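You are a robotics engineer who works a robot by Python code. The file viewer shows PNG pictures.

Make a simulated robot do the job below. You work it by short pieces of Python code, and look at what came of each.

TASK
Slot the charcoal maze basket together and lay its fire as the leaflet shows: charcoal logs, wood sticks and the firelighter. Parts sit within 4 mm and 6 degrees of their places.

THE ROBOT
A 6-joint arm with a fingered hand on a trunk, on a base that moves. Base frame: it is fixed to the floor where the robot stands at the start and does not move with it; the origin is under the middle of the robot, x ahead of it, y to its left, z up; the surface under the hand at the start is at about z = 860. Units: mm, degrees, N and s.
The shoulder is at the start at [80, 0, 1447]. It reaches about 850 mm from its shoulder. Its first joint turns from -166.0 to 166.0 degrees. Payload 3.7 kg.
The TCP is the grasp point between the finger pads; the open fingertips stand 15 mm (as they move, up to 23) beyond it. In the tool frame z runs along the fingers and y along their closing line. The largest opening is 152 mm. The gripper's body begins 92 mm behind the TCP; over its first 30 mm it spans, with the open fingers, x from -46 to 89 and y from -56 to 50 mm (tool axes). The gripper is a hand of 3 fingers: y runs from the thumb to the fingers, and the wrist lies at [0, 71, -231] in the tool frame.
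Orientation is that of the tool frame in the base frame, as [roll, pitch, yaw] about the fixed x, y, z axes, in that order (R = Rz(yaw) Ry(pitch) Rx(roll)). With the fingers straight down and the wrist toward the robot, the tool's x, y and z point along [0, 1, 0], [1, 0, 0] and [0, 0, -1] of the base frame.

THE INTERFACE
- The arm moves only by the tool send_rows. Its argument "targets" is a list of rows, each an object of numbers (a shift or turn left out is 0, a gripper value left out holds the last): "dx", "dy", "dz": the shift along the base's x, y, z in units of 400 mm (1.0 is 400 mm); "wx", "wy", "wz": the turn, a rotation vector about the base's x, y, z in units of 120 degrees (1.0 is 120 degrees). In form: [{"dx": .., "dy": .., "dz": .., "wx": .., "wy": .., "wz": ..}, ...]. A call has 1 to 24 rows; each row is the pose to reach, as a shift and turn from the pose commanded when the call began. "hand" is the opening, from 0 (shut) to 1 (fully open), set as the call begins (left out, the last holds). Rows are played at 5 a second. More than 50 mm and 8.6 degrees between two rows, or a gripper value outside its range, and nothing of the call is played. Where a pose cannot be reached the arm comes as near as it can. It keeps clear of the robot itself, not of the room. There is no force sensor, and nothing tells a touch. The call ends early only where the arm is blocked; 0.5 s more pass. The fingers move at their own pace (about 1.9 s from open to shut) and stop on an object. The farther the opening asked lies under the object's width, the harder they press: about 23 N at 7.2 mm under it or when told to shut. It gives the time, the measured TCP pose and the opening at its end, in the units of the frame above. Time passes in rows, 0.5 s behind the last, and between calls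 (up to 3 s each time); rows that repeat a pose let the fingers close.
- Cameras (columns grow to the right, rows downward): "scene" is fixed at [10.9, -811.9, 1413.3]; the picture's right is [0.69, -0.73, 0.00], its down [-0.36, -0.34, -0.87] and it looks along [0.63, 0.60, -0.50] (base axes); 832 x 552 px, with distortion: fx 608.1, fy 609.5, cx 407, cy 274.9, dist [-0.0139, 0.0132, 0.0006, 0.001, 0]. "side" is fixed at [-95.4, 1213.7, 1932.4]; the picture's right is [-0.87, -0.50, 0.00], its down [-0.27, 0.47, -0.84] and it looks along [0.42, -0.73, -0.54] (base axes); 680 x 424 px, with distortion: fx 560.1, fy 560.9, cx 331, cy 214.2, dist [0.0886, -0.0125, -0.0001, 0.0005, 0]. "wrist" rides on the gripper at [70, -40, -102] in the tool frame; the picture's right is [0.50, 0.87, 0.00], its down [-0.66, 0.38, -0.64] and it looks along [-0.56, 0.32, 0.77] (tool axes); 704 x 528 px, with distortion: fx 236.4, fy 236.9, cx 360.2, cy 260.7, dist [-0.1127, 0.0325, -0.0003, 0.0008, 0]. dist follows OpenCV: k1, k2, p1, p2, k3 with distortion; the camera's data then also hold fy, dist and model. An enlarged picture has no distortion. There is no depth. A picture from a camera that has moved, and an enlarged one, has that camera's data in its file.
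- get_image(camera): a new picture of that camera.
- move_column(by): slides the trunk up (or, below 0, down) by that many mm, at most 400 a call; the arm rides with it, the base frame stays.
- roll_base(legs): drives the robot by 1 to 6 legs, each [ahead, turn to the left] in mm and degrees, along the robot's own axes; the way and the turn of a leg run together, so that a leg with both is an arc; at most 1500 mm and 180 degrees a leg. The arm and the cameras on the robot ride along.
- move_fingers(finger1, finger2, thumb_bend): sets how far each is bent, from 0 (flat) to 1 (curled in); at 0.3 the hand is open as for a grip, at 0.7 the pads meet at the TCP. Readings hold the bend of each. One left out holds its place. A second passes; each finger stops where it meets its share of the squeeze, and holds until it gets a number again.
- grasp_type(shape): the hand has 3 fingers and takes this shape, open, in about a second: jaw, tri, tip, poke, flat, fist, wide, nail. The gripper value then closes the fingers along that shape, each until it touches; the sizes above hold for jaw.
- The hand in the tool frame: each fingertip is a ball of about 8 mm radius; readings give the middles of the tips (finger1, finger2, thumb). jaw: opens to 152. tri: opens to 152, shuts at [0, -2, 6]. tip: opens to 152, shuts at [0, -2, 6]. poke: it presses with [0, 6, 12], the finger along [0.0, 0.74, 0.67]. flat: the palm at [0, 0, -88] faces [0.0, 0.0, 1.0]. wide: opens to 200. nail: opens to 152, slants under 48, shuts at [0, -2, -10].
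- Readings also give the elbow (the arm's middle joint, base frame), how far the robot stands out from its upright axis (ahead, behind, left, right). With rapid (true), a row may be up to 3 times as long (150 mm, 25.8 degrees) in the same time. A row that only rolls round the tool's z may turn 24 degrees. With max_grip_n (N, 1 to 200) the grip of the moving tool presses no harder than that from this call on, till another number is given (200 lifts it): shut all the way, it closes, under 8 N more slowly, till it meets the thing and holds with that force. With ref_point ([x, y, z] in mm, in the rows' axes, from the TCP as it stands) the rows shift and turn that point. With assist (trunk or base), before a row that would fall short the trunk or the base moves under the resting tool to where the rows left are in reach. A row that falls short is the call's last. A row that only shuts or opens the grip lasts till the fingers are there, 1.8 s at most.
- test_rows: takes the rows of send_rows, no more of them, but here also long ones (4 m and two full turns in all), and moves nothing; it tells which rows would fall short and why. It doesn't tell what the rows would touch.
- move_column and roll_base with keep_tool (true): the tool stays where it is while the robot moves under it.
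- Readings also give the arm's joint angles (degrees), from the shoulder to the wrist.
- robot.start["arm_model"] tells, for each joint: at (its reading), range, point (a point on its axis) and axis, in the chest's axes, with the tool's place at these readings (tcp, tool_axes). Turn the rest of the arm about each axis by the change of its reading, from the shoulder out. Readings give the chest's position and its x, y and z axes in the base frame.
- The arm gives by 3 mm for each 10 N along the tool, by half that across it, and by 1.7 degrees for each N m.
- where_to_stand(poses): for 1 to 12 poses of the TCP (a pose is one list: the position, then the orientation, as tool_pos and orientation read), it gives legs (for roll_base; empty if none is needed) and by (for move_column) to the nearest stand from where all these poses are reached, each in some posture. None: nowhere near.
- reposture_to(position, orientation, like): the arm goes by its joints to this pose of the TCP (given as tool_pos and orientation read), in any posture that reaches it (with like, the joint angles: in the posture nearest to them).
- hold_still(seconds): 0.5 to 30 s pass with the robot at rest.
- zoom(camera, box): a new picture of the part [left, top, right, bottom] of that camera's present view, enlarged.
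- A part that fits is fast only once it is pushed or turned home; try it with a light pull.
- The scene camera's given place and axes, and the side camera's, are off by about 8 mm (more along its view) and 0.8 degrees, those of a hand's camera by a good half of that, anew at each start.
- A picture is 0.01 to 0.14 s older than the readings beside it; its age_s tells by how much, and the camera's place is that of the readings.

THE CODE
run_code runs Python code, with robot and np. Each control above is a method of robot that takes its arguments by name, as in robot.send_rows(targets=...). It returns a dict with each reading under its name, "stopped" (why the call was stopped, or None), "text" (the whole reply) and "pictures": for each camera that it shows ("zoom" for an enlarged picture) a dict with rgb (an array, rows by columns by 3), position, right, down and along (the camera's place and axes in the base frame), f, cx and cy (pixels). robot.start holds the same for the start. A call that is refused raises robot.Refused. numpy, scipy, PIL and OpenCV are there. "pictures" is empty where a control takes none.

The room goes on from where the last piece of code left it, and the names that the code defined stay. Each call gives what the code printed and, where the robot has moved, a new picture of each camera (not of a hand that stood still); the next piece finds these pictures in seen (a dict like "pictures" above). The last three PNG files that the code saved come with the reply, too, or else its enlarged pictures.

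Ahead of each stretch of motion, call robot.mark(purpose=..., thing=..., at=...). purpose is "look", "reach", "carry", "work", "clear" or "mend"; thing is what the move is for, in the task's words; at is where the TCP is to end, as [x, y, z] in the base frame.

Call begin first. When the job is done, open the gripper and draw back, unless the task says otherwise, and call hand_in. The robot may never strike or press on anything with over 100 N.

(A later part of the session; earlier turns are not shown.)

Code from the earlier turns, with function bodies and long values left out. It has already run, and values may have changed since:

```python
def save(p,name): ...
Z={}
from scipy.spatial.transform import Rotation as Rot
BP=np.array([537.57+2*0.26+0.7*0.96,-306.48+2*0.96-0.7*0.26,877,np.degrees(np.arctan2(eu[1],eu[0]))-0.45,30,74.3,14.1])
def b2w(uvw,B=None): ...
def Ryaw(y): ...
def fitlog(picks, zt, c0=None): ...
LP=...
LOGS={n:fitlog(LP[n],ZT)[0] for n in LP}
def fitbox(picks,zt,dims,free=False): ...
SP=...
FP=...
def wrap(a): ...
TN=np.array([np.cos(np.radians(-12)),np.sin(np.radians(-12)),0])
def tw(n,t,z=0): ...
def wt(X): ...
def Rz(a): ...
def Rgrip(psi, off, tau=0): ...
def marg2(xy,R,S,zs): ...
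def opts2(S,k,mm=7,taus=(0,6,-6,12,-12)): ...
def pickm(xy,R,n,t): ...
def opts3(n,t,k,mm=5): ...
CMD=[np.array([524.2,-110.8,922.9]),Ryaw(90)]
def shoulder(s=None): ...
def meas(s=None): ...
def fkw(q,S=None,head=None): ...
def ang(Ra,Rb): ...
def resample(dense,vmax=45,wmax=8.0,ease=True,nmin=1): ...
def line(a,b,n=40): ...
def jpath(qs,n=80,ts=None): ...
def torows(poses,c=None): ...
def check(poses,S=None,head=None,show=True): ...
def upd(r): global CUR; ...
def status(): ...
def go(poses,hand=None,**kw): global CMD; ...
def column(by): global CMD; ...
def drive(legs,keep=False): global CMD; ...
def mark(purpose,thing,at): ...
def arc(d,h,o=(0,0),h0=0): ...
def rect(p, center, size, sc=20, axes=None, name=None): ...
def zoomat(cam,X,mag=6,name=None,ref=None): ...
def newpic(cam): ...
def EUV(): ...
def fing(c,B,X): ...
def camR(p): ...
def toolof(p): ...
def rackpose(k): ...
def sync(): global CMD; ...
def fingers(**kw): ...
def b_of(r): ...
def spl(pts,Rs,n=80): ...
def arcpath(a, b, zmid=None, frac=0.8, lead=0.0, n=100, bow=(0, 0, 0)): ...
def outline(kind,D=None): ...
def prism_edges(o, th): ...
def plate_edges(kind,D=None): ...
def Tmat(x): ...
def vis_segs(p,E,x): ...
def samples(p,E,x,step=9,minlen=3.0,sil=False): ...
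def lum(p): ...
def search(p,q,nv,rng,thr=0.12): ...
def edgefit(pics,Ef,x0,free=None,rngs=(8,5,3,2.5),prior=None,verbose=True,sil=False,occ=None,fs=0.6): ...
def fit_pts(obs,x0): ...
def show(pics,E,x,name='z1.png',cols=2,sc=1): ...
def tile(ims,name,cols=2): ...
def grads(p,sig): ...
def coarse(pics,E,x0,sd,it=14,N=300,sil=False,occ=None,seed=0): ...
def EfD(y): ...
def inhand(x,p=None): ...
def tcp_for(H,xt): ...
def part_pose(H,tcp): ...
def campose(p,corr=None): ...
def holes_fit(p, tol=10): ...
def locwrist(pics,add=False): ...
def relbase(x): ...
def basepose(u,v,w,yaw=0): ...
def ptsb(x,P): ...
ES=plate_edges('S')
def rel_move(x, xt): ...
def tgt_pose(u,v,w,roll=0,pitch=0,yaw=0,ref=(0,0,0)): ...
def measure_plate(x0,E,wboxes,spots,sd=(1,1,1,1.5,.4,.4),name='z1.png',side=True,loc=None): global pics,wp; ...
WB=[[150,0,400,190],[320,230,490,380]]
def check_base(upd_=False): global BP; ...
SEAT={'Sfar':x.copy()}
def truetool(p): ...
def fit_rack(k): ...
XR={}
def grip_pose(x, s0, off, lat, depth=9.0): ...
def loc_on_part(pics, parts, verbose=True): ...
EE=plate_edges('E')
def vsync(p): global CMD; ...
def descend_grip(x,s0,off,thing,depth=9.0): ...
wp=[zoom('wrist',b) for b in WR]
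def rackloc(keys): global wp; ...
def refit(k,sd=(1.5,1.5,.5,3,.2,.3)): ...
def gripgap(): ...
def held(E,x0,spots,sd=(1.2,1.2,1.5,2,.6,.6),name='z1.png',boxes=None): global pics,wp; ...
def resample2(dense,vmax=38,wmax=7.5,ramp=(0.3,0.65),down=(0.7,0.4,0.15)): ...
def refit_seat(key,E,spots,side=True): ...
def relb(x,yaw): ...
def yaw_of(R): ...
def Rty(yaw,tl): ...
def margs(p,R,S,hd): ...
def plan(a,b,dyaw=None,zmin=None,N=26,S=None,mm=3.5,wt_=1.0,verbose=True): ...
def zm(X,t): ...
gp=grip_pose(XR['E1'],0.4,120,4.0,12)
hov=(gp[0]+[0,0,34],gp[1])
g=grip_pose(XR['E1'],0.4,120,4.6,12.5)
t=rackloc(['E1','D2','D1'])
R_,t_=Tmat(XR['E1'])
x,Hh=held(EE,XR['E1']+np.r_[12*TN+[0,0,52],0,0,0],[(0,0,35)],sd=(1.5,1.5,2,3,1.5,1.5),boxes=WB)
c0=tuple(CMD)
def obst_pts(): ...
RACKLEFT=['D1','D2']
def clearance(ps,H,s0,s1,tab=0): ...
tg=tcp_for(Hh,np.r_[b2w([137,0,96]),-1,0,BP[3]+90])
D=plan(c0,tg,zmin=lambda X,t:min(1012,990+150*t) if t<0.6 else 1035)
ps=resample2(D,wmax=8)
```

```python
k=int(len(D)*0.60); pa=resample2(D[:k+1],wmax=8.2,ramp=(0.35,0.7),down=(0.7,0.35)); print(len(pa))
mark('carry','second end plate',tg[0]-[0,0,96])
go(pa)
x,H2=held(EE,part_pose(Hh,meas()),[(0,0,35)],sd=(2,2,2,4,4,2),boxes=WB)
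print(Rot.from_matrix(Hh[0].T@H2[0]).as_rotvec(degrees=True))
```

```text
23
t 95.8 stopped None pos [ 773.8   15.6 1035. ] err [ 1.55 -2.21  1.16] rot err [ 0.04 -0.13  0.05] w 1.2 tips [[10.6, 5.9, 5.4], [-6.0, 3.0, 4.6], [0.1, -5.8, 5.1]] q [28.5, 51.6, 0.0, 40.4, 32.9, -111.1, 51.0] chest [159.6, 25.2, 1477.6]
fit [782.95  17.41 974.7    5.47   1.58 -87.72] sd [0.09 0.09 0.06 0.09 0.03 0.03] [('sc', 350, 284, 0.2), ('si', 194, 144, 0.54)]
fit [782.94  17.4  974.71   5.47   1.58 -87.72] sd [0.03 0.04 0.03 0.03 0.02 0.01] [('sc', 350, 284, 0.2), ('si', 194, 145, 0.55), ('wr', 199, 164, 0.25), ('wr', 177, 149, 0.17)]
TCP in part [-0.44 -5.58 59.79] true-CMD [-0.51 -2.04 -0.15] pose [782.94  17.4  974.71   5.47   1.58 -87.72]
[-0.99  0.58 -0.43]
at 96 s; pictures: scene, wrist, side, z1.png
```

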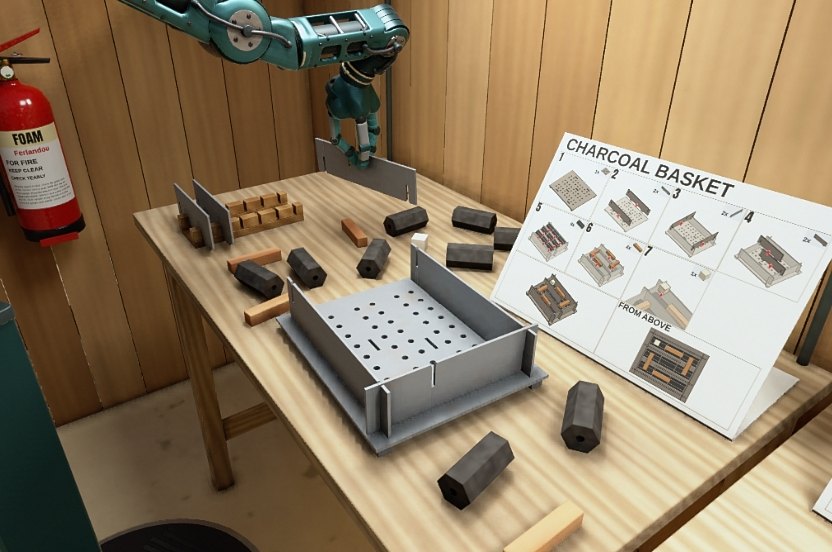

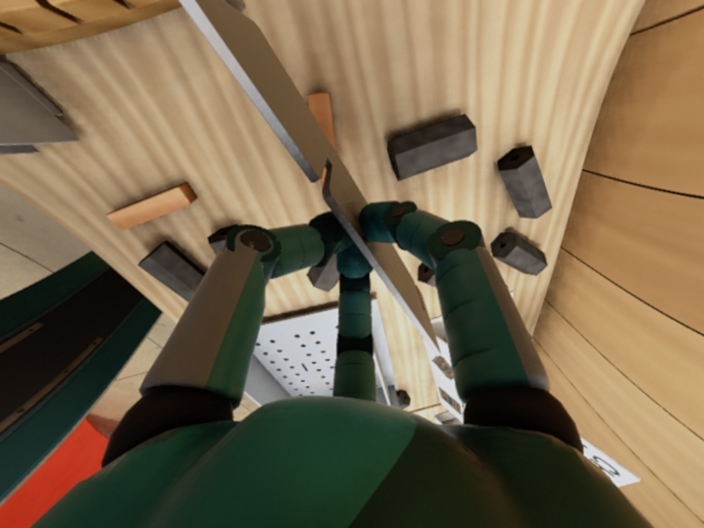

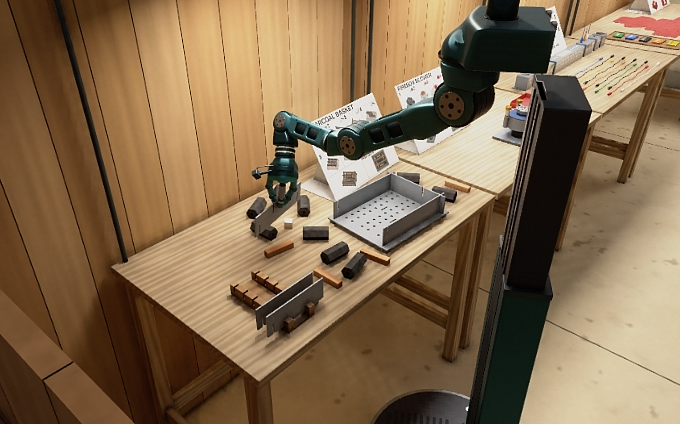

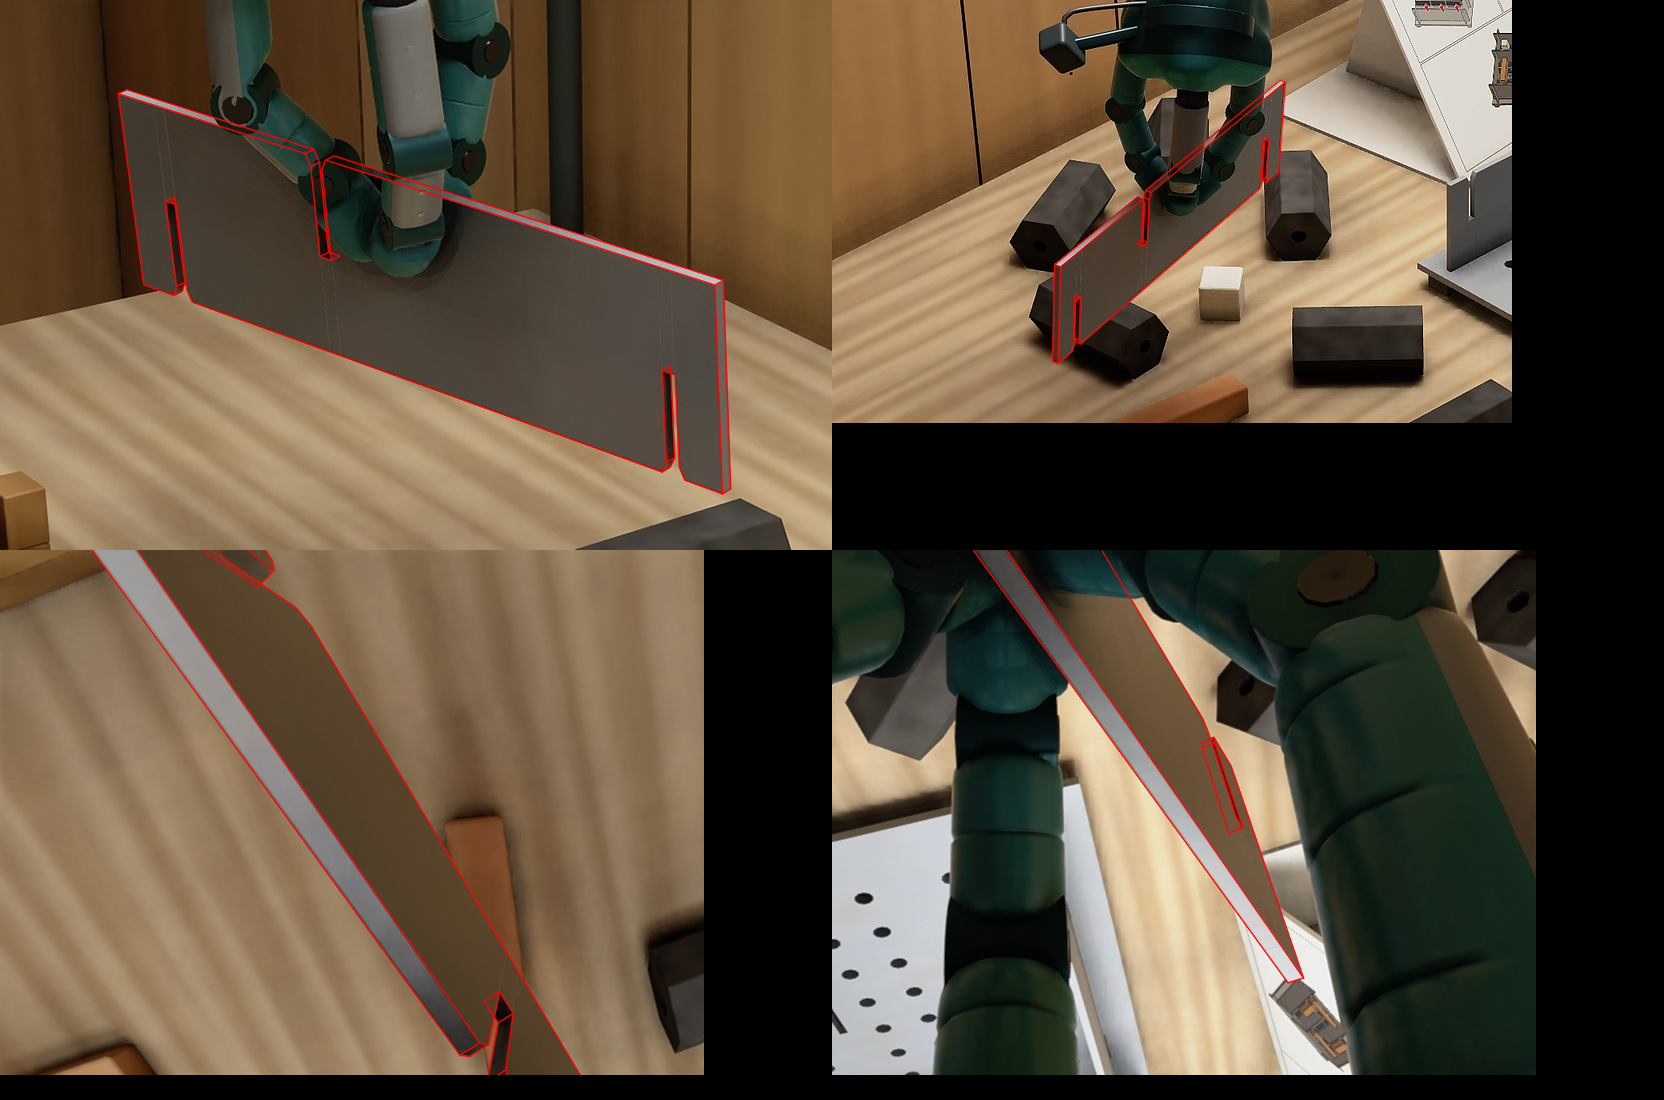

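```python
for k_ in ('Sfar','Snear'): refit_seat(k_,ES,[(75,0,30),(-75,0,30)]); print(ptsb(SEAT[k_],[(137,0,70),(137,0,35)]))
refit_seat('Em',EE,[(70,0,30),(-70,0,30)])
Hh=H2; tg=tcp_for(Hh,np.r_[b2w([137.2,0,83]),-0.5,0,BP[3]+90])
D2_=plan(tuple(CMD),tg,zmin=lambda X,t:1032 if t<0.8 else 1020,N=14); pb=resample2(D2_,wmax=8,ramp=(0.35,0.7)); print(len(pb),clearance(pb,Hh,-131,131))
go(pb)
x=measure_plate(part_pose(Hh,meas()),EE,WB,[(70,0,25),(-70,0,25)],sd=(1.5,1.5,1.5,2,1.5,1),loc=[[380,0,704,300]])
print(relb(x,90),ptsb(x,[(-111.1,0,0),(111.1,0,0)]))
```

```text
Sfar [  0.27 111.25  -0.26  -0.1   -0.05  -0.3 ]
[[137.21 111.83  69.85]
 [137.24 111.9   34.85]]
Snear [   0.54 -111.37   -0.25    0.09   -0.04   -0.18]
[[ 137.49 -110.84   69.84]
 [ 137.52 -110.89   34.84]]
Em [-136.54   -1.16   -0.08    0.47   -0.06  -90.16]
plan dyaw -108 max tilt 8.2 min margin 3.5 len 266
17 [75, 68, 64, 46, 44, 59, 69, 71, 72, 71, 52, 35, 22, 17, 14, 13, 13]
t 99.6 stopped None pos [ 585.3 -169.8 1020.2] err [ 0.62 -1.19 -2.72] rot err [0.03 0.1  0.23] w 1.2 tips [[10.6, 5.9, 5.4], [-4.4, 2.8, 4.6], [0.1, -5.8, 5.1]] q [56.8, 14.9, 0.0, 104.2, 29.1, -92.5, 134.2] chest [159.4, 24.9, 1477.6]
holes [7, 35] dc [ 1.28 -0.7   0.21 -0.04 -0.08  0.01] rms px 0.08
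fit [ 583.08 -173.39  960.51   -0.38    0.23  164.45] sd [0.03 0.03 0.03 0.03 0.02 0.01] [('sc', 327, 277, 0.35), ('sc', 287, 255, 0.34), ('si', 230, 183, 0.37), ('wr', 199, 137, 0.47), ('wr', 176, 135, 0.8)]
rel base [137.23   0.23  80.43  -0.38   0.23  90.54]
[137.23   0.23  80.43  -0.38   0.23   0.54] [[ 138.27  111.33   80.87]
 [ 136.18 -110.86   79.99]]
at 100 s; pictures: scene, wrist, side, z1.png
```

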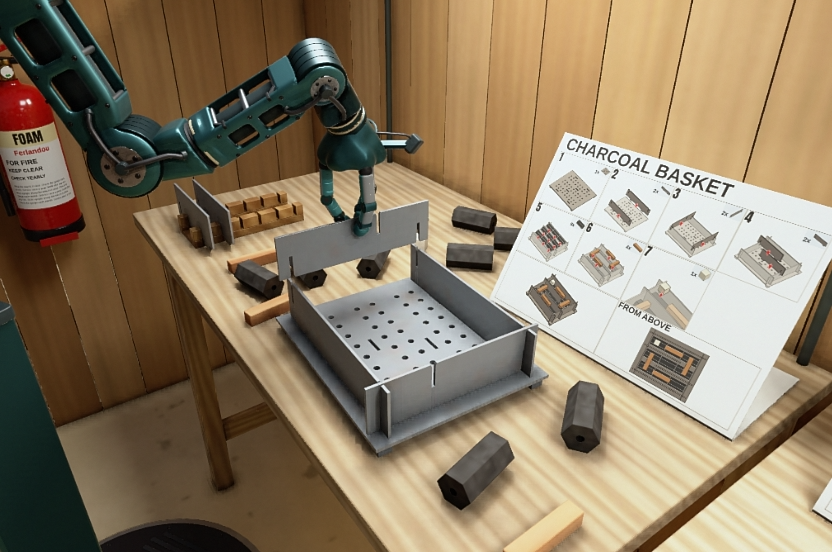

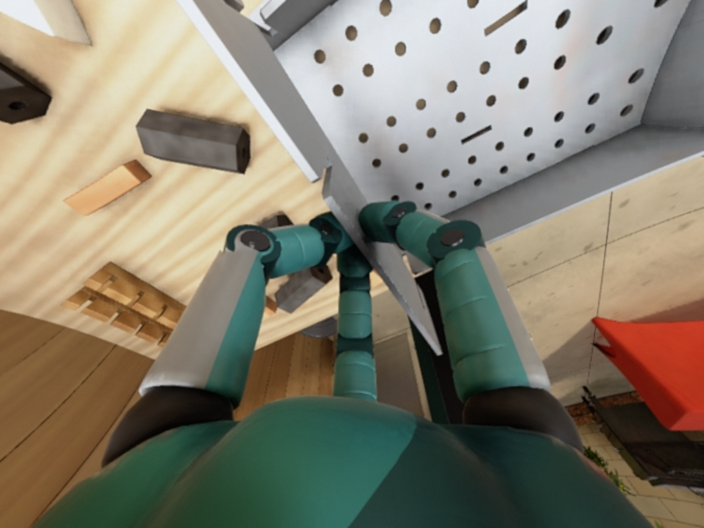

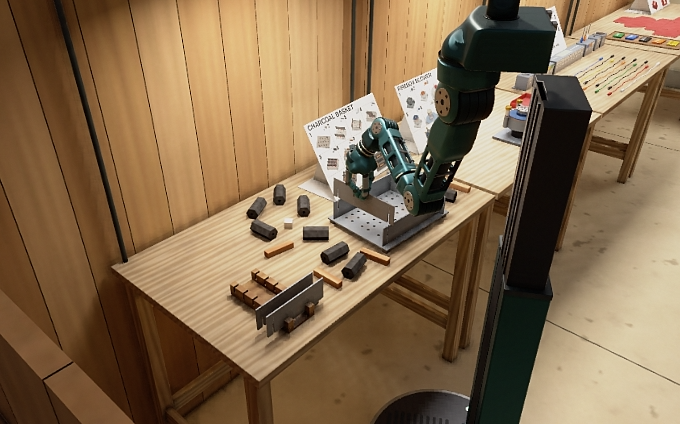

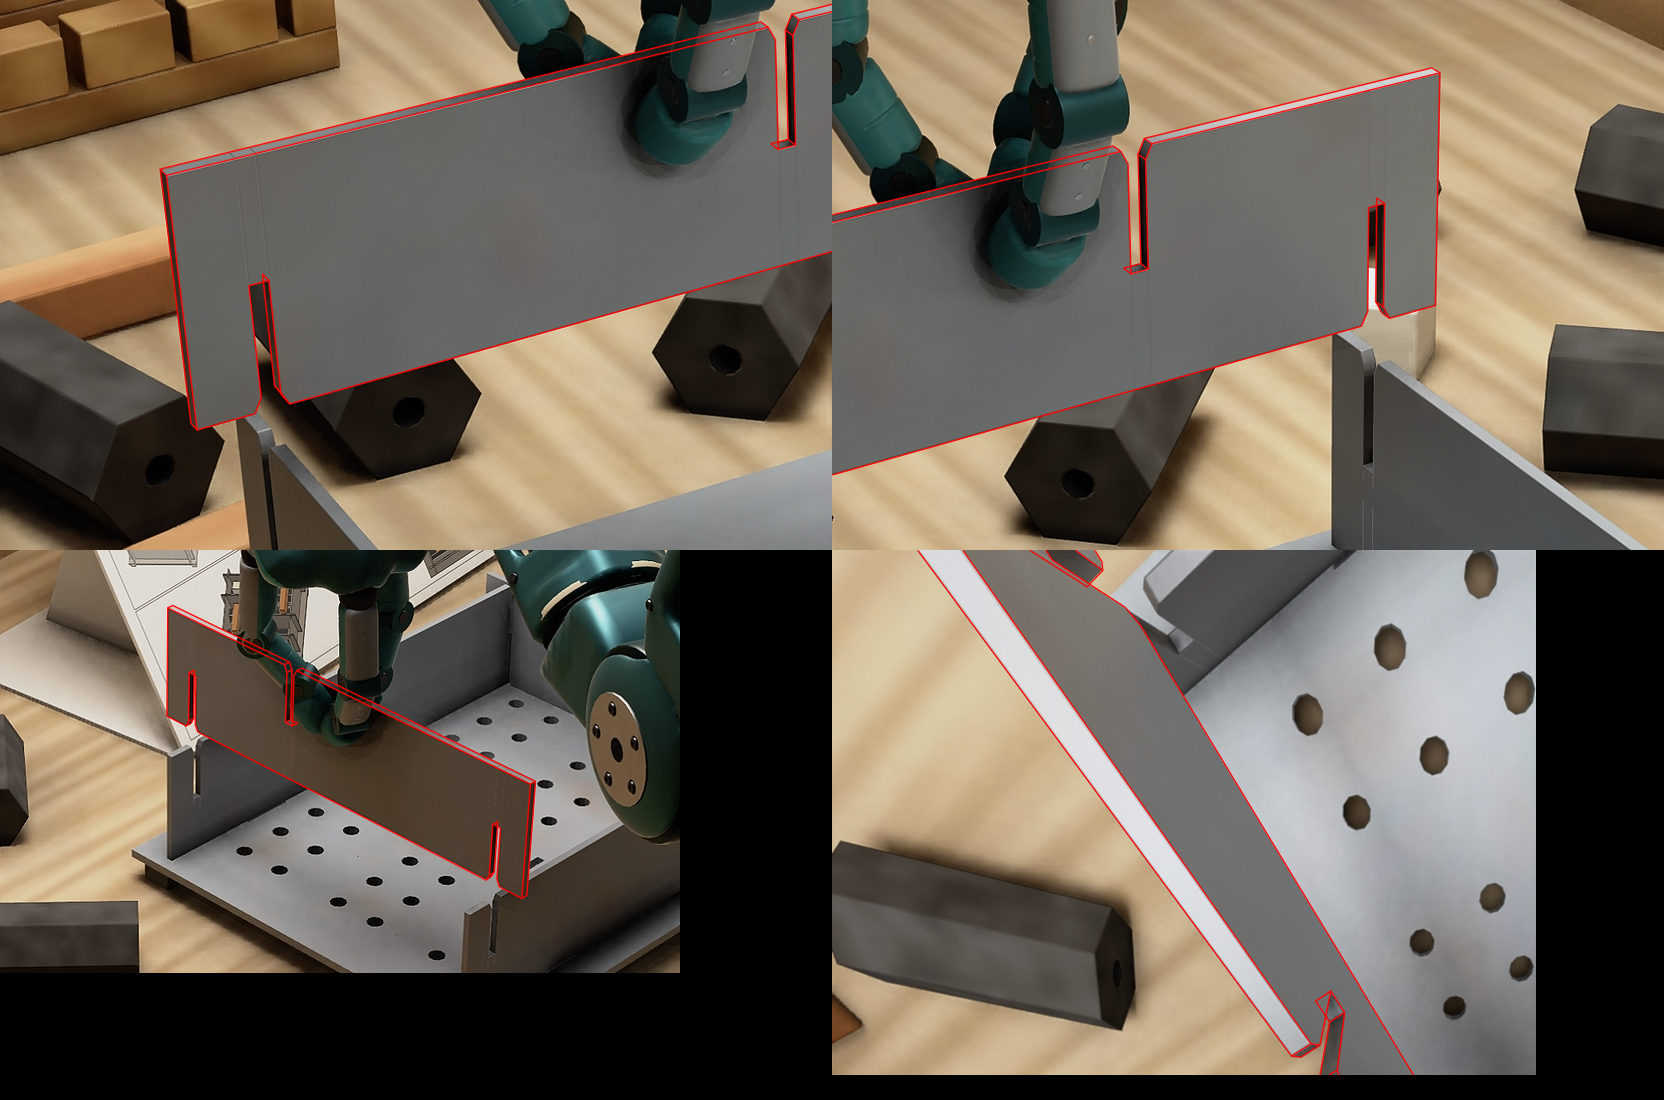

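```python
def step_to(x,u,v,ws,yaw,E,boxes,spots,loc,roll=0,pitch=0,ref=(0,0,0),sd=(1.2,1.2,2,1.2,.9,.5)):
    go([rel_move(x,tgt_pose(u,v,w,roll=roll,pitch=pitch,yaw=yaw,ref=ref)) for w in ws])
    x=measure_plate(tgt_pose(u,v,max(ws[-1],ref[2]),roll=roll,yaw=yaw,ref=ref),E,boxes,spots,sd=sd,loc=loc); print('-->',relb(x,yaw)); return x
A=dict(yaw=90,E=EE,boxes=WB,spots=[(70,0,25),(-70,0,25)],loc=[[380,0,704,300]])
x=step_to(x,137.35,0.45,(76,71,65,57,49,43,40),roll=-0.2,**A)
rb=relb(x,90)
if rb[2]<43 and abs(rb[0]-137.35)<1.6:
    mark('work','second end plate',CMD[0]-[0,0,42])
    x=step_to(x,137.35,0.45,(37.5,35,32,29,25),**A)
    if relb(x,90)[2]<28:
        x=step_to(x,137.35,0.4,(20,13,7,2,-1,-3.5),sd=(.7,.7,1,.7,.4,.3),**A); check_base()
```

```text
t 101.6 stopped None pos [ 586.5 -170.9  981.7] err [ 1.24 -2.45 -0.78] rot err [ 0.22 -0.04  0.36] w 1.2 tips [[10.6, 5.9, 5.4], [-4.4, 2.8, 4.6], [0.1, -5.8, 5.1]] q [57.0, 13.2, 0.0, 97.9, 29.1, -85.3, 130.5] chest [159.4, 24.8, 1477.6]
holes [6, 31] dc [ 0.67  0.1  -0.85 -0.08 -0.01  0.1 ] rms px 0.07
fit [ 583.1  -175.03  920.95   -0.51    0.3   164.08] sd [0.04 0.03 0.03 0.03 0.02 0.01] [('sc', 322, 241, 0.3), ('sc', 281, 222, 0.29), ('si', 230, 165, 0.37), ('wr', 198, 138, 0.45), ('wr', 176, 113, 0.83)]
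rel base [135.65   0.7   40.87  -0.51   0.3   90.17]
--> [135.65   0.7   40.87  -0.51   0.3    0.17]
at 102 s; pictures: scene, wrist, side, z1.png
```

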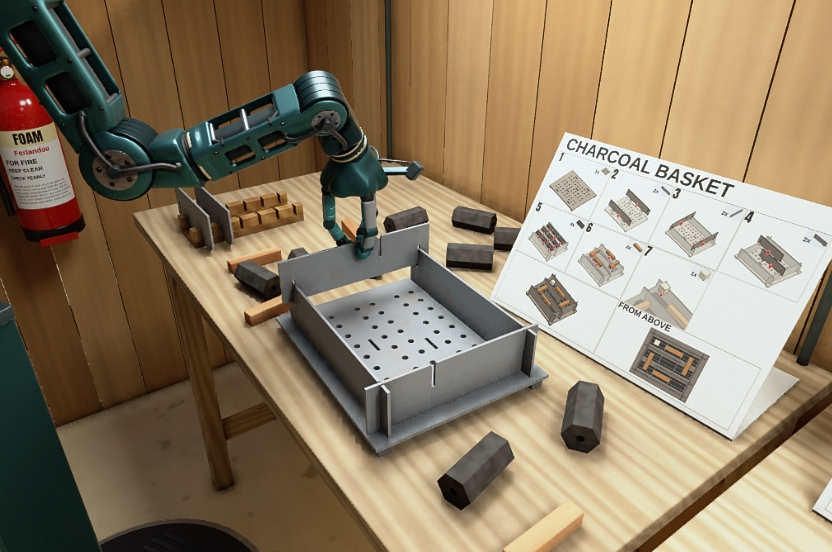

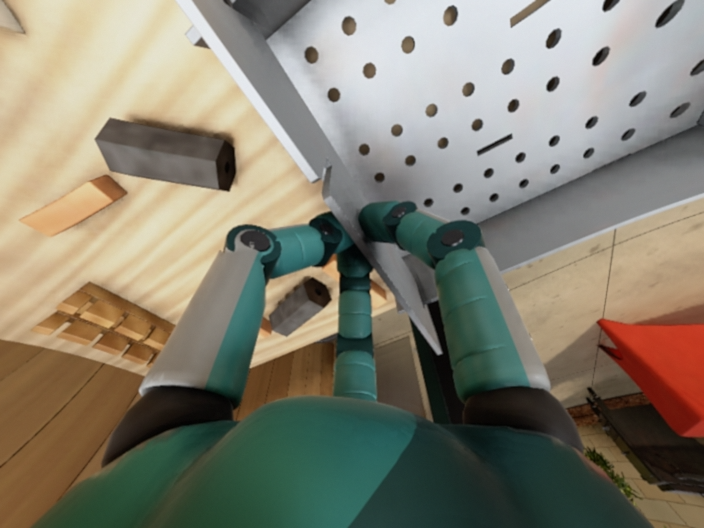

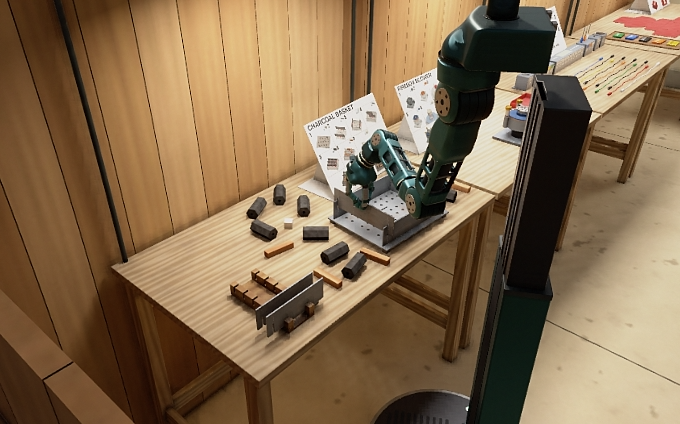

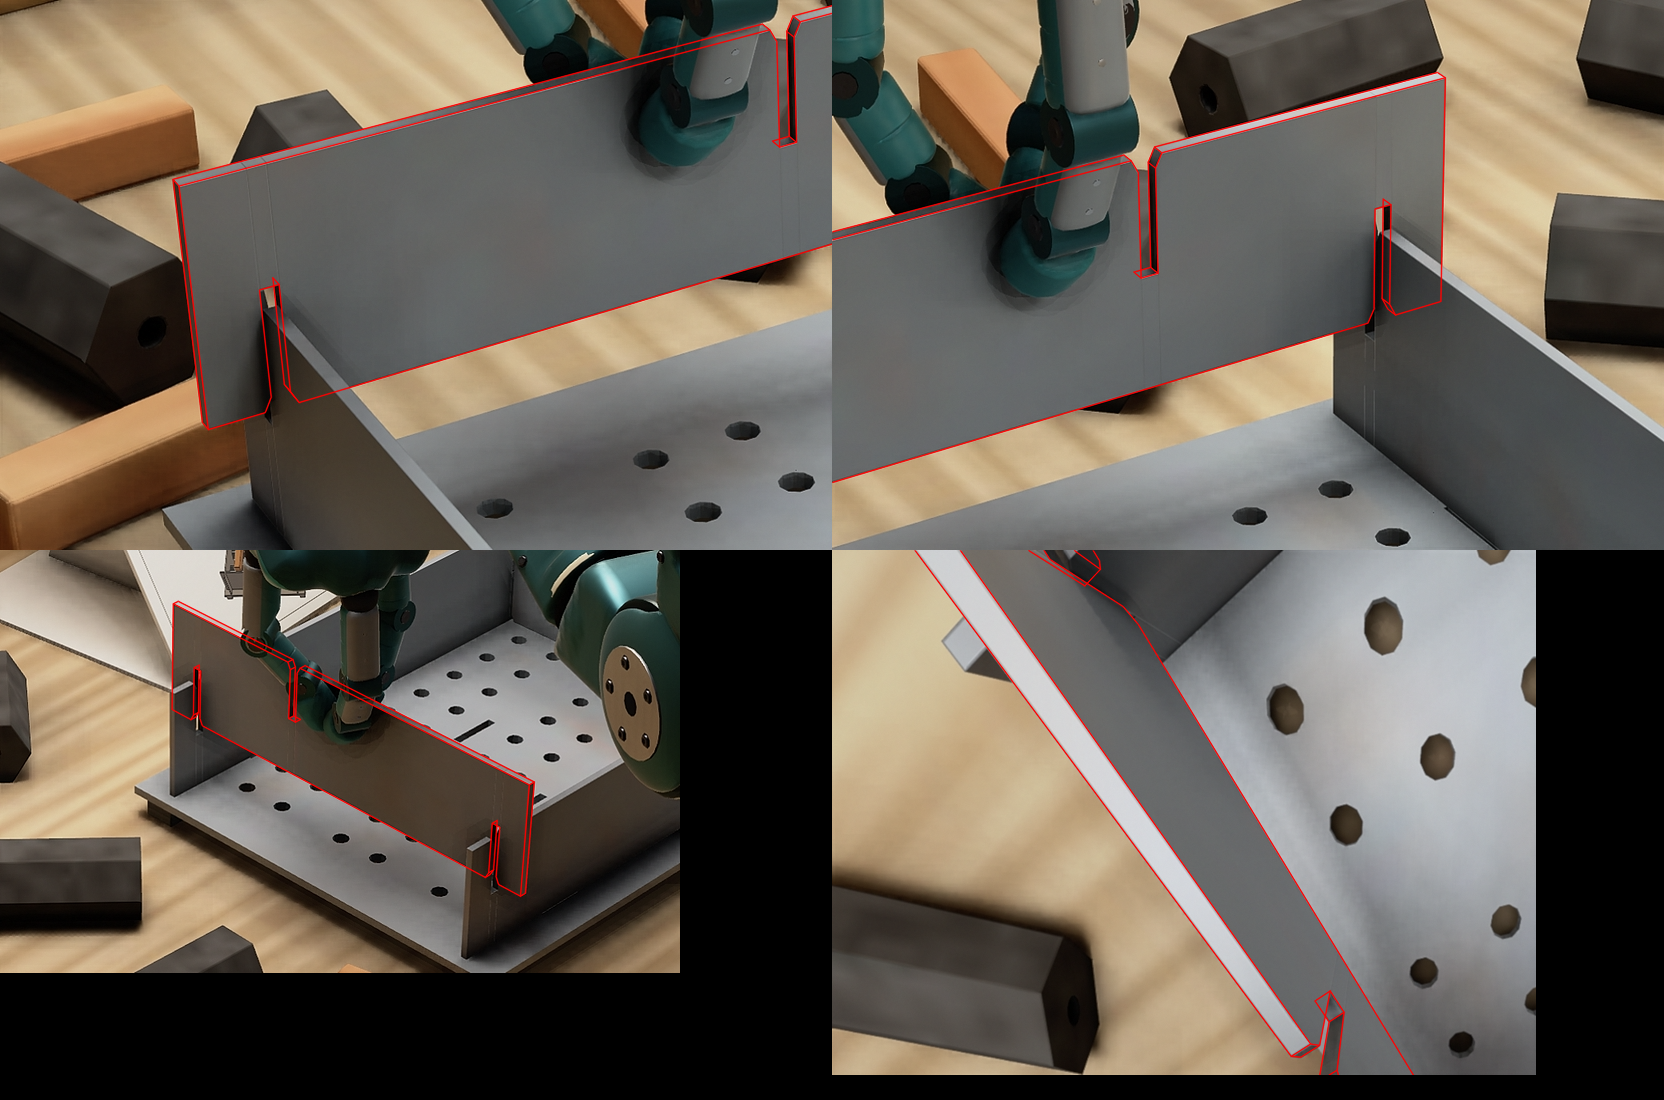

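```python
mark('work','second end plate',CMD[0]-[0,0,43])
x=step_to(x,137.3,0.5,(39,37,34,30,25),roll=-0.2,**A)
if relb(x,90)[2]<28:
    x=step_to(x,137.3,0.4,(20,13,7,2,-1,-3.5),sd=(.7,.7,1,.7,.4,.3),**A); check_base()
```

```text
t 103.0 stopped None pos [ 586.9 -168.8  964.6] err [ 0.96 -2.21 -1.97] rot err [ 0.24 -0.05  0.02] w 1.2 tips [[10.6, 5.9, 5.4], [-4.4, 2.8, 4.6], [0.1, -5.8, 5.1]] q [56.2, 12.5, 0.0, 95.2, 28.3, -82.0, 129.9] chest [159.3, 24.8, 1477.6]
holes [4, 29] dc [ 1.39  0.42  0.2  -0.09 -0.04  0.07] rms px 0.07
fit [ 583.89 -172.83  904.2    -0.19   -0.04  163.67] sd [0.04 0.03 0.03 0.03 0.02 0.01] [('sc', 318, 223, 0.48), ('sc', 274, 209, 0.3), ('si', 230, 155, 0.33), ('wr', 199, 139, 0.38), ('wr', 177, 120, 0.58)]
rel base [137.99   0.85  24.12  -0.19  -0.04  89.76]
--> [137.99   0.85  24.12  -0.19  -0.04  -0.24]
t 104.3 stopped None pos [ 585.5 -168.8  939.8] err [ 0.19 -1.9   0.87] rot err [0.1  0.05 0.08] w 1.2 tips [[10.6, 5.9, 5.4], [-4.4, 2.8, 4.6], [0.1, -5.8, 5.1]] q [56.2, 11.9, 0.0, 90.7, 28.6, -77.5, 127.0] chest [159.0, 23.7, 1476.1]
holes [4, 24] dc [ 2.    0.66  0.08 -0.11  0.04 -0.  ] rms px 0.13
fit [ 582.85 -173.55  880.04    0.19   -0.07  163.79] sd [0.04 0.03 0.04 0.03 0.03 0.02] [('sc', 311, 220, 0.54), ('sc', 272, 198, 0.38), ('si', 227, 136, 0.4), ('wr', 197, 128, 0.41), ('wr', 177, 122, 0.53)]
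rel base [137.01   0.05  -0.04   0.19  -0.07  89.88]
--> [137.01   0.05  -0.04   0.19  -0.07  -0.12]
base moved [ 0.02  0.02 -0.01] n 29 rms 0.1
at 104 s; pictures: scene, wrist, side, z1.png
```

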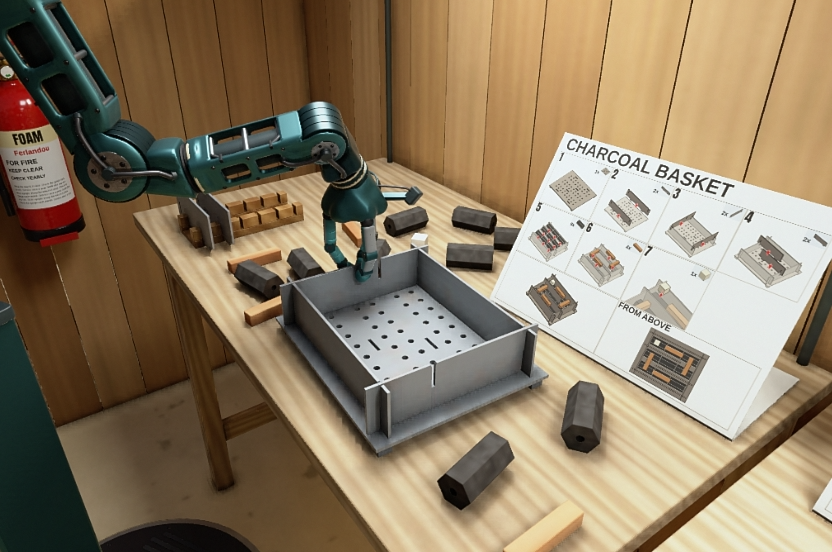

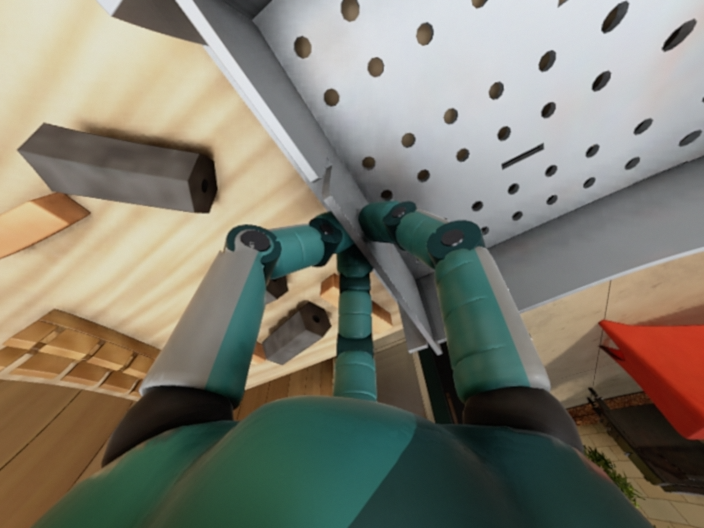

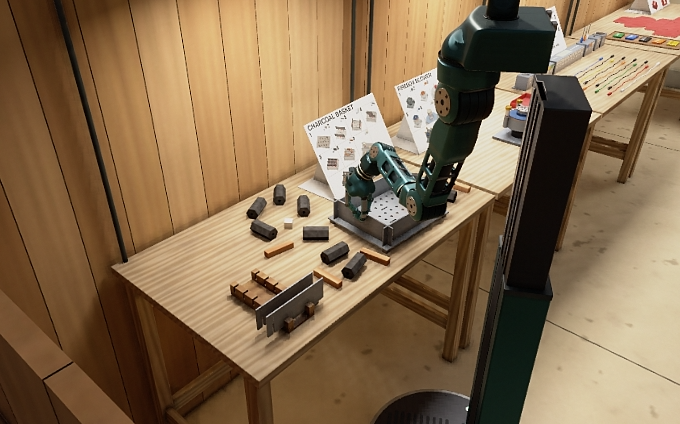

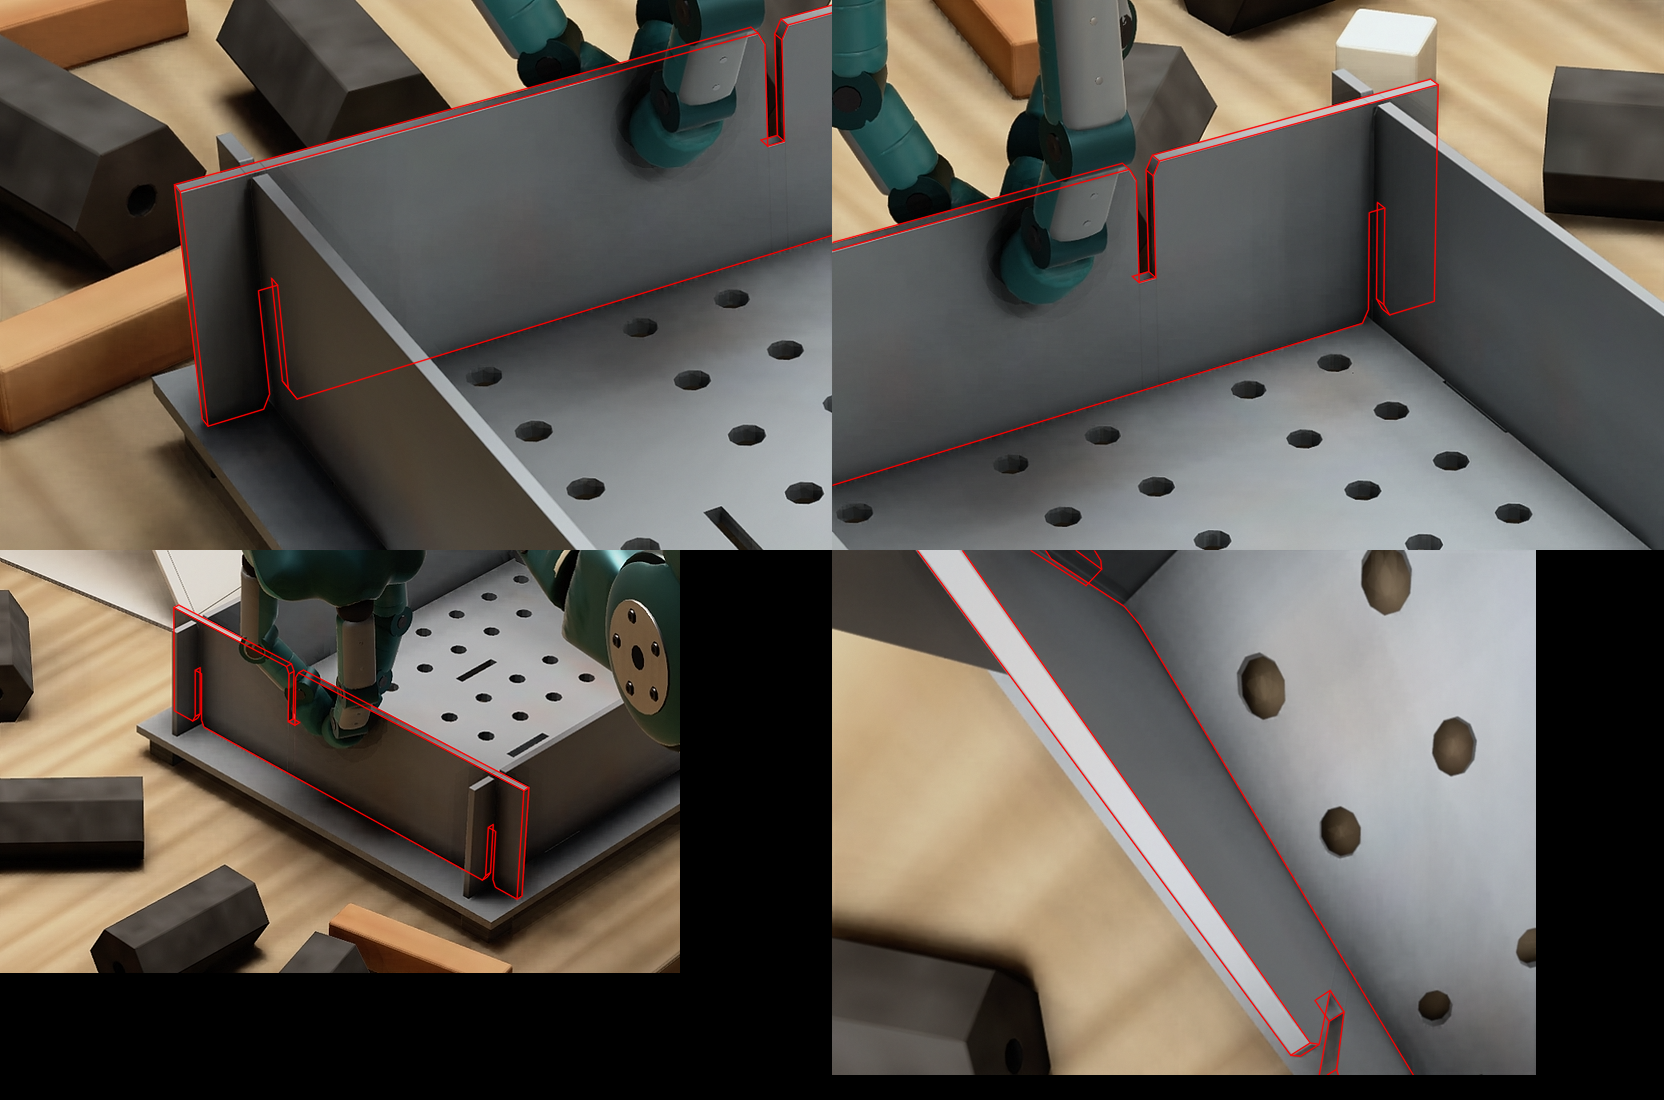

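```python
SEAT['Ep']=x.copy(); vsync(wp[0])
ZT=BP[2]-20
def log_edges(R=23.1,Ln=85.0):
    h=R*np.sqrt(3)/2; o=np.array([(-R/2,0),(R/2,0),(R,h),(R/2,2*h),(-R/2,2*h),(-R,h)]); M=np.array([[0,1,0],[-1,0,0],[0,0,1.]])
    return [tuple(M@v for v in e) for e in prism_edges(o,Ln/2)]
def box_edges(l,w,h): return prism_edges(np.array([(-l/2,0),(l/2,0),(l/2,h),(-l/2,h)],float),w/2)
EL=log_edges()
XL={}
src={'A':['l1','l6'],'B':['l1'],'C':['l2','l4'],'D':['l2','l4'],'E':['l2','l4'],'F':['l2','l4'],'G':['l2','l4'],'H':['l3','l5'],'I':['l3','l5']}
for n in LP:
    l=fitlog(LP[n],ZT)[0]; P=[Z[k] for k in src[n]]
    if n in 'ACDEG':
        y=edgefit(P,lambda y:log_edges(y[6],y[7]),np.r_[l[0],l[1],ZT,0,0,l[2],23.1,85],free=[0,1,2,5,6,7],rngs=(4,3,2.5))
    XL[n]=edgefit(P,lambda y:EL,np.r_[l[0],l[1],ZT,0,0,l[2]],free=[0,1,5],rngs=(4,3,2.5),verbose=False)
for n in XL: print(n,XL[n][[0,1,5]],wt(XL[n][:3]),wrap(XL[n][5]+12))
```

```text
fit [ 425.72 -530.48  859.84    0.      0.    181.07   23.25   85.97] sd [0.11 0.06 0.1  0.1  0.07 0.18] [('sc', 127, 120, 0.4), ('si', 90, 87, 0.27)]
fit [706.68 -81.44 860.4    0.     0.   210.9   22.92  86.28] sd [0.14 0.14 0.17 0.18 0.1  0.32] [('sc', 78, 67, 0.48), ('si', 82, 75, 0.27)]
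fit [868.59 -13.03 860.31   0.     0.    -9.25  22.96  86.17] sd [0.15 0.1  0.14 0.2  0.09 0.3 ] [('sc', 103, 102, 0.2), ('si', 85, 71, 0.38)]
fit [ 971.15 -113.69  860.06    0.      0.    103.54   23.07   85.94] sd [0.14 0.12 0.12 0.18 0.07 0.22] [('sc', 105, 102, 0.16), ('si', 60, 57, 0.23)]
fit [ 833.68 -207.77  860.11    0.      0.    123.54   23.05   86.06] sd [0.1  0.09 0.11 0.15 0.06 0.18] [('sc', 108, 108, 0.17), ('si', 69, 65, 0.13)]
A [ 425.29 -530.54  181.09] [ 133.31 -430.52] -166.90537871247244
B [ 586.83 -576.41  203.39] [ 300.85 -441.81] -144.60665116738312
C [706.4  -81.58 210.8 ] [314.93  67.07] -137.20170428840163
D [868.3  -12.96  -9.33] [459.02 167.86] 2.669047918331927
E [ 971.19 -113.95  103.46] [580.66  90.46] 115.45528333068933
F [ 951.93 -230.21  123.48] [585.99 -27.26] 135.48044936154963
G [ 833.41 -207.41  123.54] [465.32 -29.6 ] 135.53531204263567
H [597.91 -17.03 252.06] [195.38 107.65] -95.94166598031802
I [514.36  10.9   90.2 ] [107.85 117.6 ] 102.2034730054209
at 104 s; pictures: none, as the robot has not moved
```

```python
EL=log_edges(23.1,86.0)
XS={}
srcs={'a':['l3','l5'],'b':['l3','l5'],'c':['l2','rack_d3'],'d':['s4','l6']}
for n in SP:
    l=fitbox(SP[n],ZT,(99,20.5,21))[0]; XS[n]=np.r_[l[0],l[1],ZT,0,0,l[2]]; print(n,XS[n][[0,1,5]],wt(XS[n][:3]),wrap(XS[n][5]+12))
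l=fitbox(FP,ZT,(27.5,27.5,27))[0]; XF=np.r_[l[0],l[1],ZT,0,0,l[2]]; print('FL',XF,wt(XF[:3]))
TA={'f1':30,'f2':150,'th':-90}
def dirv(a): return np.array([np.cos(np.radians(a)),np.sin(np.radians(a)),0])
def pinch_pose(C,sang,k,lat=29.3): return (np.asarray(C,float)+lat*dirv(sang)+[0,0,6],Ryaw(sang+TA[k]))
def dist_box(P,x,l,w,h):
    R,t=Tmat(x); Q=(np.asarray(P)-t)@R
    return np.sqrt(np.maximum(0,abs(Q[...,0])-l/2)**2+np.maximum(0,abs(Q[...,1])-w/2)**2+np.maximum(0,Q[...,2]-h)**2)
def obst(skip=()):
    O={n:(XL[n],86,40,40) for n in XL}; O.update({n:(XS[n],100,22,22) for n in XS}); O['FL']=(XF,28,28,28)
    O['basket']=(basepose(0,0,-20),316,264,90); O['base']=(basepose(0,0,-20),330,268,20); O['rack']=(np.r_[tw(180,390,ZT),0,0,78],110,270,36)
    O['leaf']=(np.r_[b2w([-153,236+90,-20]),0,0,BP[3]+7.7],425,180,200)
    return {k:v for k,v in O.items() if k not in skip}
for n in XL:
    x=XL[n]; a=dirv(x[5]); C=x[:3]+[0,0,32]; O=obst([n]); out=[]
    for sg in (90,-90):
        s=dirv(x[5]+sg)
        e=min((dist_box(np.array([C+d*61*a-5*s,C+d*68*a-9*s+[0,0,22]]),*o).min()-10,k) for k,o in O.items() for d in(-1,1))
        t3=[min((round(float(dist_box(np.array([C+(29.3+r+1.7)*s,C+(29.3+r+13)*s+[0,0,20]]),*o).min()-10)),k) for k,o in O.items()) for r in (25,45,70)]
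        out.append((round(wrap(x[5]+sg+12)),round(e[0]),e[1],t3))
    print(n,out)
```

```text
a [484.45 -72.93 175.68] [96.03 29.38] -172.3239349930347
b [561.04  91.94 168.04] [136.66 206.58] -179.96111013742455
c [770.11  42.21  67.2 ] [351.5 201.4] 79.19803041986268
d [ 407.03 -630.74   -9.88] [ 136.27 -532.33] 2.1197072859417005
FL [822.35 -92.37 860.08   0.     0.   116.87] [430.58  80.63]
A [(-77, 53, 'basket', [(27, 'd'), (9, 'd'), (0, 'd')]), (103, 51, 'B', [(17, 'basket'), (-2, 'basket'), (-10, 'basket')])]
B [(-55, 40, 'base', [(86, 'leaf'), (75, 'leaf'), (62, 'leaf')]), (125, 50, 'base', [(29, 'basket'), (14, 'basket'), (-6, 'basket')])]
C [(-47, 29, 'c', [(47, 'basket'), (37, 'base'), (22, 'G')]), (133, 36, 'basket', [(44, 'H'), (29, 'H'), (12, 'H')])]
D [(93, 34, 'c', [(78, 'c'), (75, 'c'), (76, 'c')]), (-87, 32, 'c', [(20, 'FL'), (8, 'FL'), (8, 'FL')])]
E [(-155, 34, 'F', [(53, 'F'), (52, 'FL'), (33, 'G')]), (25, 22, 'F', [(105, 'F'), (123, 'F'), (145, 'F')])]
F [(-135, 32, 'E', [(33, 'G'), (31, 'G'), (31, 'G')]), (45, 42, 'E', [(34, 'E'), (30, 'E'), (33, 'E')])]
G [(-134, 35, 'FL', [(65, 'basket'), (52, 'basket'), (35, 'basket')]), (46, 43, 'FL', [(33, 'F'), (31, 'F'), (23, 'E')])]
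H [(-6, 20, 'b', [(32, 'C'), (18, 'C'), (4, 'C')]), (174, 26, 'b', [(0, 'I'), (-10, 'I'), (-10, 'I')])]
I [(-168, 8, 'a', [(61, 'a'), (60, 'a'), (63, 'a')]), (12, 7, 'a', [(3, 'H'), (-10, 'H'), (-10, 'H')])]
at 104 s; pictures: none, as the robot has not moved
```

```python
def mP(p,R,S,hd,cfg=1):
    m,q=margs(p,R,S,hd); return m.min() if q[6]*cfg>0 else -50
def pick_m(n,sg,k,S,cfg=1):
    x=XL[n]; p,R=pinch_pose(x[:3]+[0,0,32],x[5]+sg,k); return min(mP(p+[0,0,z],R,S,-12,cfg) for z in (0,55))
def place_m(lane,side,k,S,us=(-62,0,62),cfg=1):
    m=99
    for u in us:
        p,R=pinch_pose(b2w([u,74.08*lane,32]),BP[3]-90*side,k); m=min(m,*[mP(p+[0,0,z],R,S,-12,cfg) for z in (0,84)])
    return m
def table(n,t,szs=(1478,1400,1330),cfg=1,mm=4):
    o=[]
    for k in TA:
        for side in (-1,1):
            pl=[max(place_m(l,side,k,tw(n,t,sz),cfg=cfg) for sz in szs[:2]) for l in (-1,0,1)]
            if max(pl)<mm: continue
            lg=[]
            for nm in XL:
                for sg in (90,-90):
                    b=max((pick_m(nm,sg,k,tw(n,t,sz),cfg),-i) for i,sz in enumerate(szs))
                    if pick_m(nm,sg,k,tw(n,t,szs[0]),cfg)>mm: lg.append(nm)
                    elif b[0]>mm: lg.append(nm.lower())
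            o.append(f"{k}{'+' if side>0 else '-'}{[int(v) for v in pl]}:{''.join(lg)}")
    return o
for n in (-200,-120,-40,40):
    for t in (-200,-130,-60,10,80,150): print(n,t,*table(n,t))
```

```text
-200 -200 f2-[10, 15, 21]:ABHI
-200 -130 f2-[4, 10, 17]:AbHI
-200 -60 f2-[0, 7, 14]:AbHI
-200 10 f2-[-1, 6, 6]:AHI th+[9, 6, 3]:
-200 80 th+[18, 11, 4]:
-200 150 th+[21, 9, -16]:I
-120 -200 f2-[6, 9, 14]:ABI
-120 -130 f2-[-2, 3, 9]:ABHI
-120 -60 f2-[-8, 0, 6]:AbHI
-120 10 f2-[-10, -2, 6]:AbHI th+[14, 10, 7]:g
-120 80 th+[25, 19, 12]:
-120 150 th+[27, 20, 9]:I
-40 -200 f2-[-2, 5, 8]:ABg
-40 -130
-40 -60
-40 10 th+[10, 16, 11]:dG
-40 80 th+[19, 26, 20]:dg
-40 150 th+[20, 27, 20]:dg
40 -200
40 -130
40 -60 th+[-8, 3, 4]:DefG
40 10 th+[2, 10, 18]:DefG
40 80 th+[11, 19, 26]:DefG
40 150 f1-[6, -50, -50]:DG th+[11, 19, 26]:DefG
at 104 s; pictures: none, as the robot has not moved
```

```python
def table2(n,t,szs=(1478,1400,1330),cfg=-1,mm=4):
    o=[]
    for k in TA:
        for side in (-1,1):
            pl=[[max(place_m(l,side,k,tw(n,t,sz),us=(u,),cfg=cfg) for sz in szs[:2]) for u in (-62,62)] for l in (-1,0,1)]
            if np.max(pl)<mm: continue
            lg=[]
            for nm in XL:
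                for sg in (90,-90):
                    tag='' if nm not in 'AHI' else str(round(wrap(XL[nm][5]+sg+12)))
                    if pick_m(nm,sg,k,tw(n,t,szs[0]),cfg)>mm: lg.append(nm+tag)
                    elif max(pick_m(nm,sg,k,tw(n,t,sz),cfg) for sz in szs[1:])>mm: lg.append(nm.lower()+tag)
            if lg: o.append(f"{k}{'+' if side>0 else '-'}"+'|'.join(','.join(str(max(-9,int(v))) for v in r) for r in pl)+':'+' '.join(lg)+';')
    return o
for n in (-176,-120,-60,0,40):
    for t in (-130,-60,10,93,160): print(n,t,*table2(n,t))
```

```text
-176 -130 f1-21,8|23,12|27,18:A103 b g H174 I-168;
-176 -60 f1-24,16|29,18|32,23:A103 g H174 I-168;
-176 10 f1-15,23|21,25|28,29:a103 H174 I-168;
-176 93 f1-6,21|14,27|17,32:H174 I-168;
-176 160 f1-1,13|9,20|14,22:H174 I-168;
-120 -130 f1-11,5|22,9|24,14:A103 b g;
-120 -60 f1-16,12|25,17|30,20:A103 b g;
-120 10 f1-8,14|16,24|23,26:A103 H174 I-168; f2+5,-9|6,-6|1,0:d;
-120 93 f1-0,15|8,22|16,27:a103 H174 I-168; f2+14,0|12,2|3,4:d;
-120 160 f1--5,6|3,14|11,21:C H174 I-168; f2+18,7|13,10|-9,5:d;
-60 -130 f1-1,2|14,7|23,10:A103 B G;
-60 -60 f1-8,1|18,14|25,18:A103 B f G;
-60 10 f1-0,4|9,16|17,24:A103 b; f2+6,-8|5,-8|8,-4:d g;
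-60 93 f1--9,6|1,16|9,22:a103 e H174; f2+14,1|15,1|7,3:D g;
-60 160 f1--9,-2|-3,7|4,15:e H174; f2+22,8|12,8|7,11:D g;
0 -130 f1--7,-4|4,4|16,8:A103 B e f G;
0 -60 f1--4,-8|10,4|20,17:A103 B e f G;
0 10 f1--9,-4|0,6|10,19:A103 B e; f2+9,-5|6,-8|6,-7:D G;
0 93 f1--9,-7|-7,8|2,17:A103 b e H174; f2+17,4|15,1|15,1:D G;
0 160 f1--9,-9|-9,0|-2,8:a103 e; f2+23,11|22,8|13,9:D G;
40 -130 f1--9,-9|-2,1|10,7:A103 B e F G;
40 -60 f1--9,-9|4,-2|15,10:A103 B e F G; f2+6,-9|0,-9|-1,-9:C D f G;
40 10 f1--9,-9|-6,0|5,12:A103 B E; f2+13,-2|8,-7|6,-7:D f G;
40 93 f1--9,-9|-9,0|-2,12:A103 b E; f2+19,8|16,3|15,1:D f G;
40 160 f2+24,14|23,10|18,9:D f G;
at 104 s; pictures: none, as the robot has not moved
```

```python
p1=newpic('scene'); p2=newpic('side'); p3=newpic('wrist')
save(p1,'z1.png'); save(p2,'z2.png'); save(p3,'z3.png')
```

```text
at 104 s; pictures: z1.png, z2.png, z3.png
```

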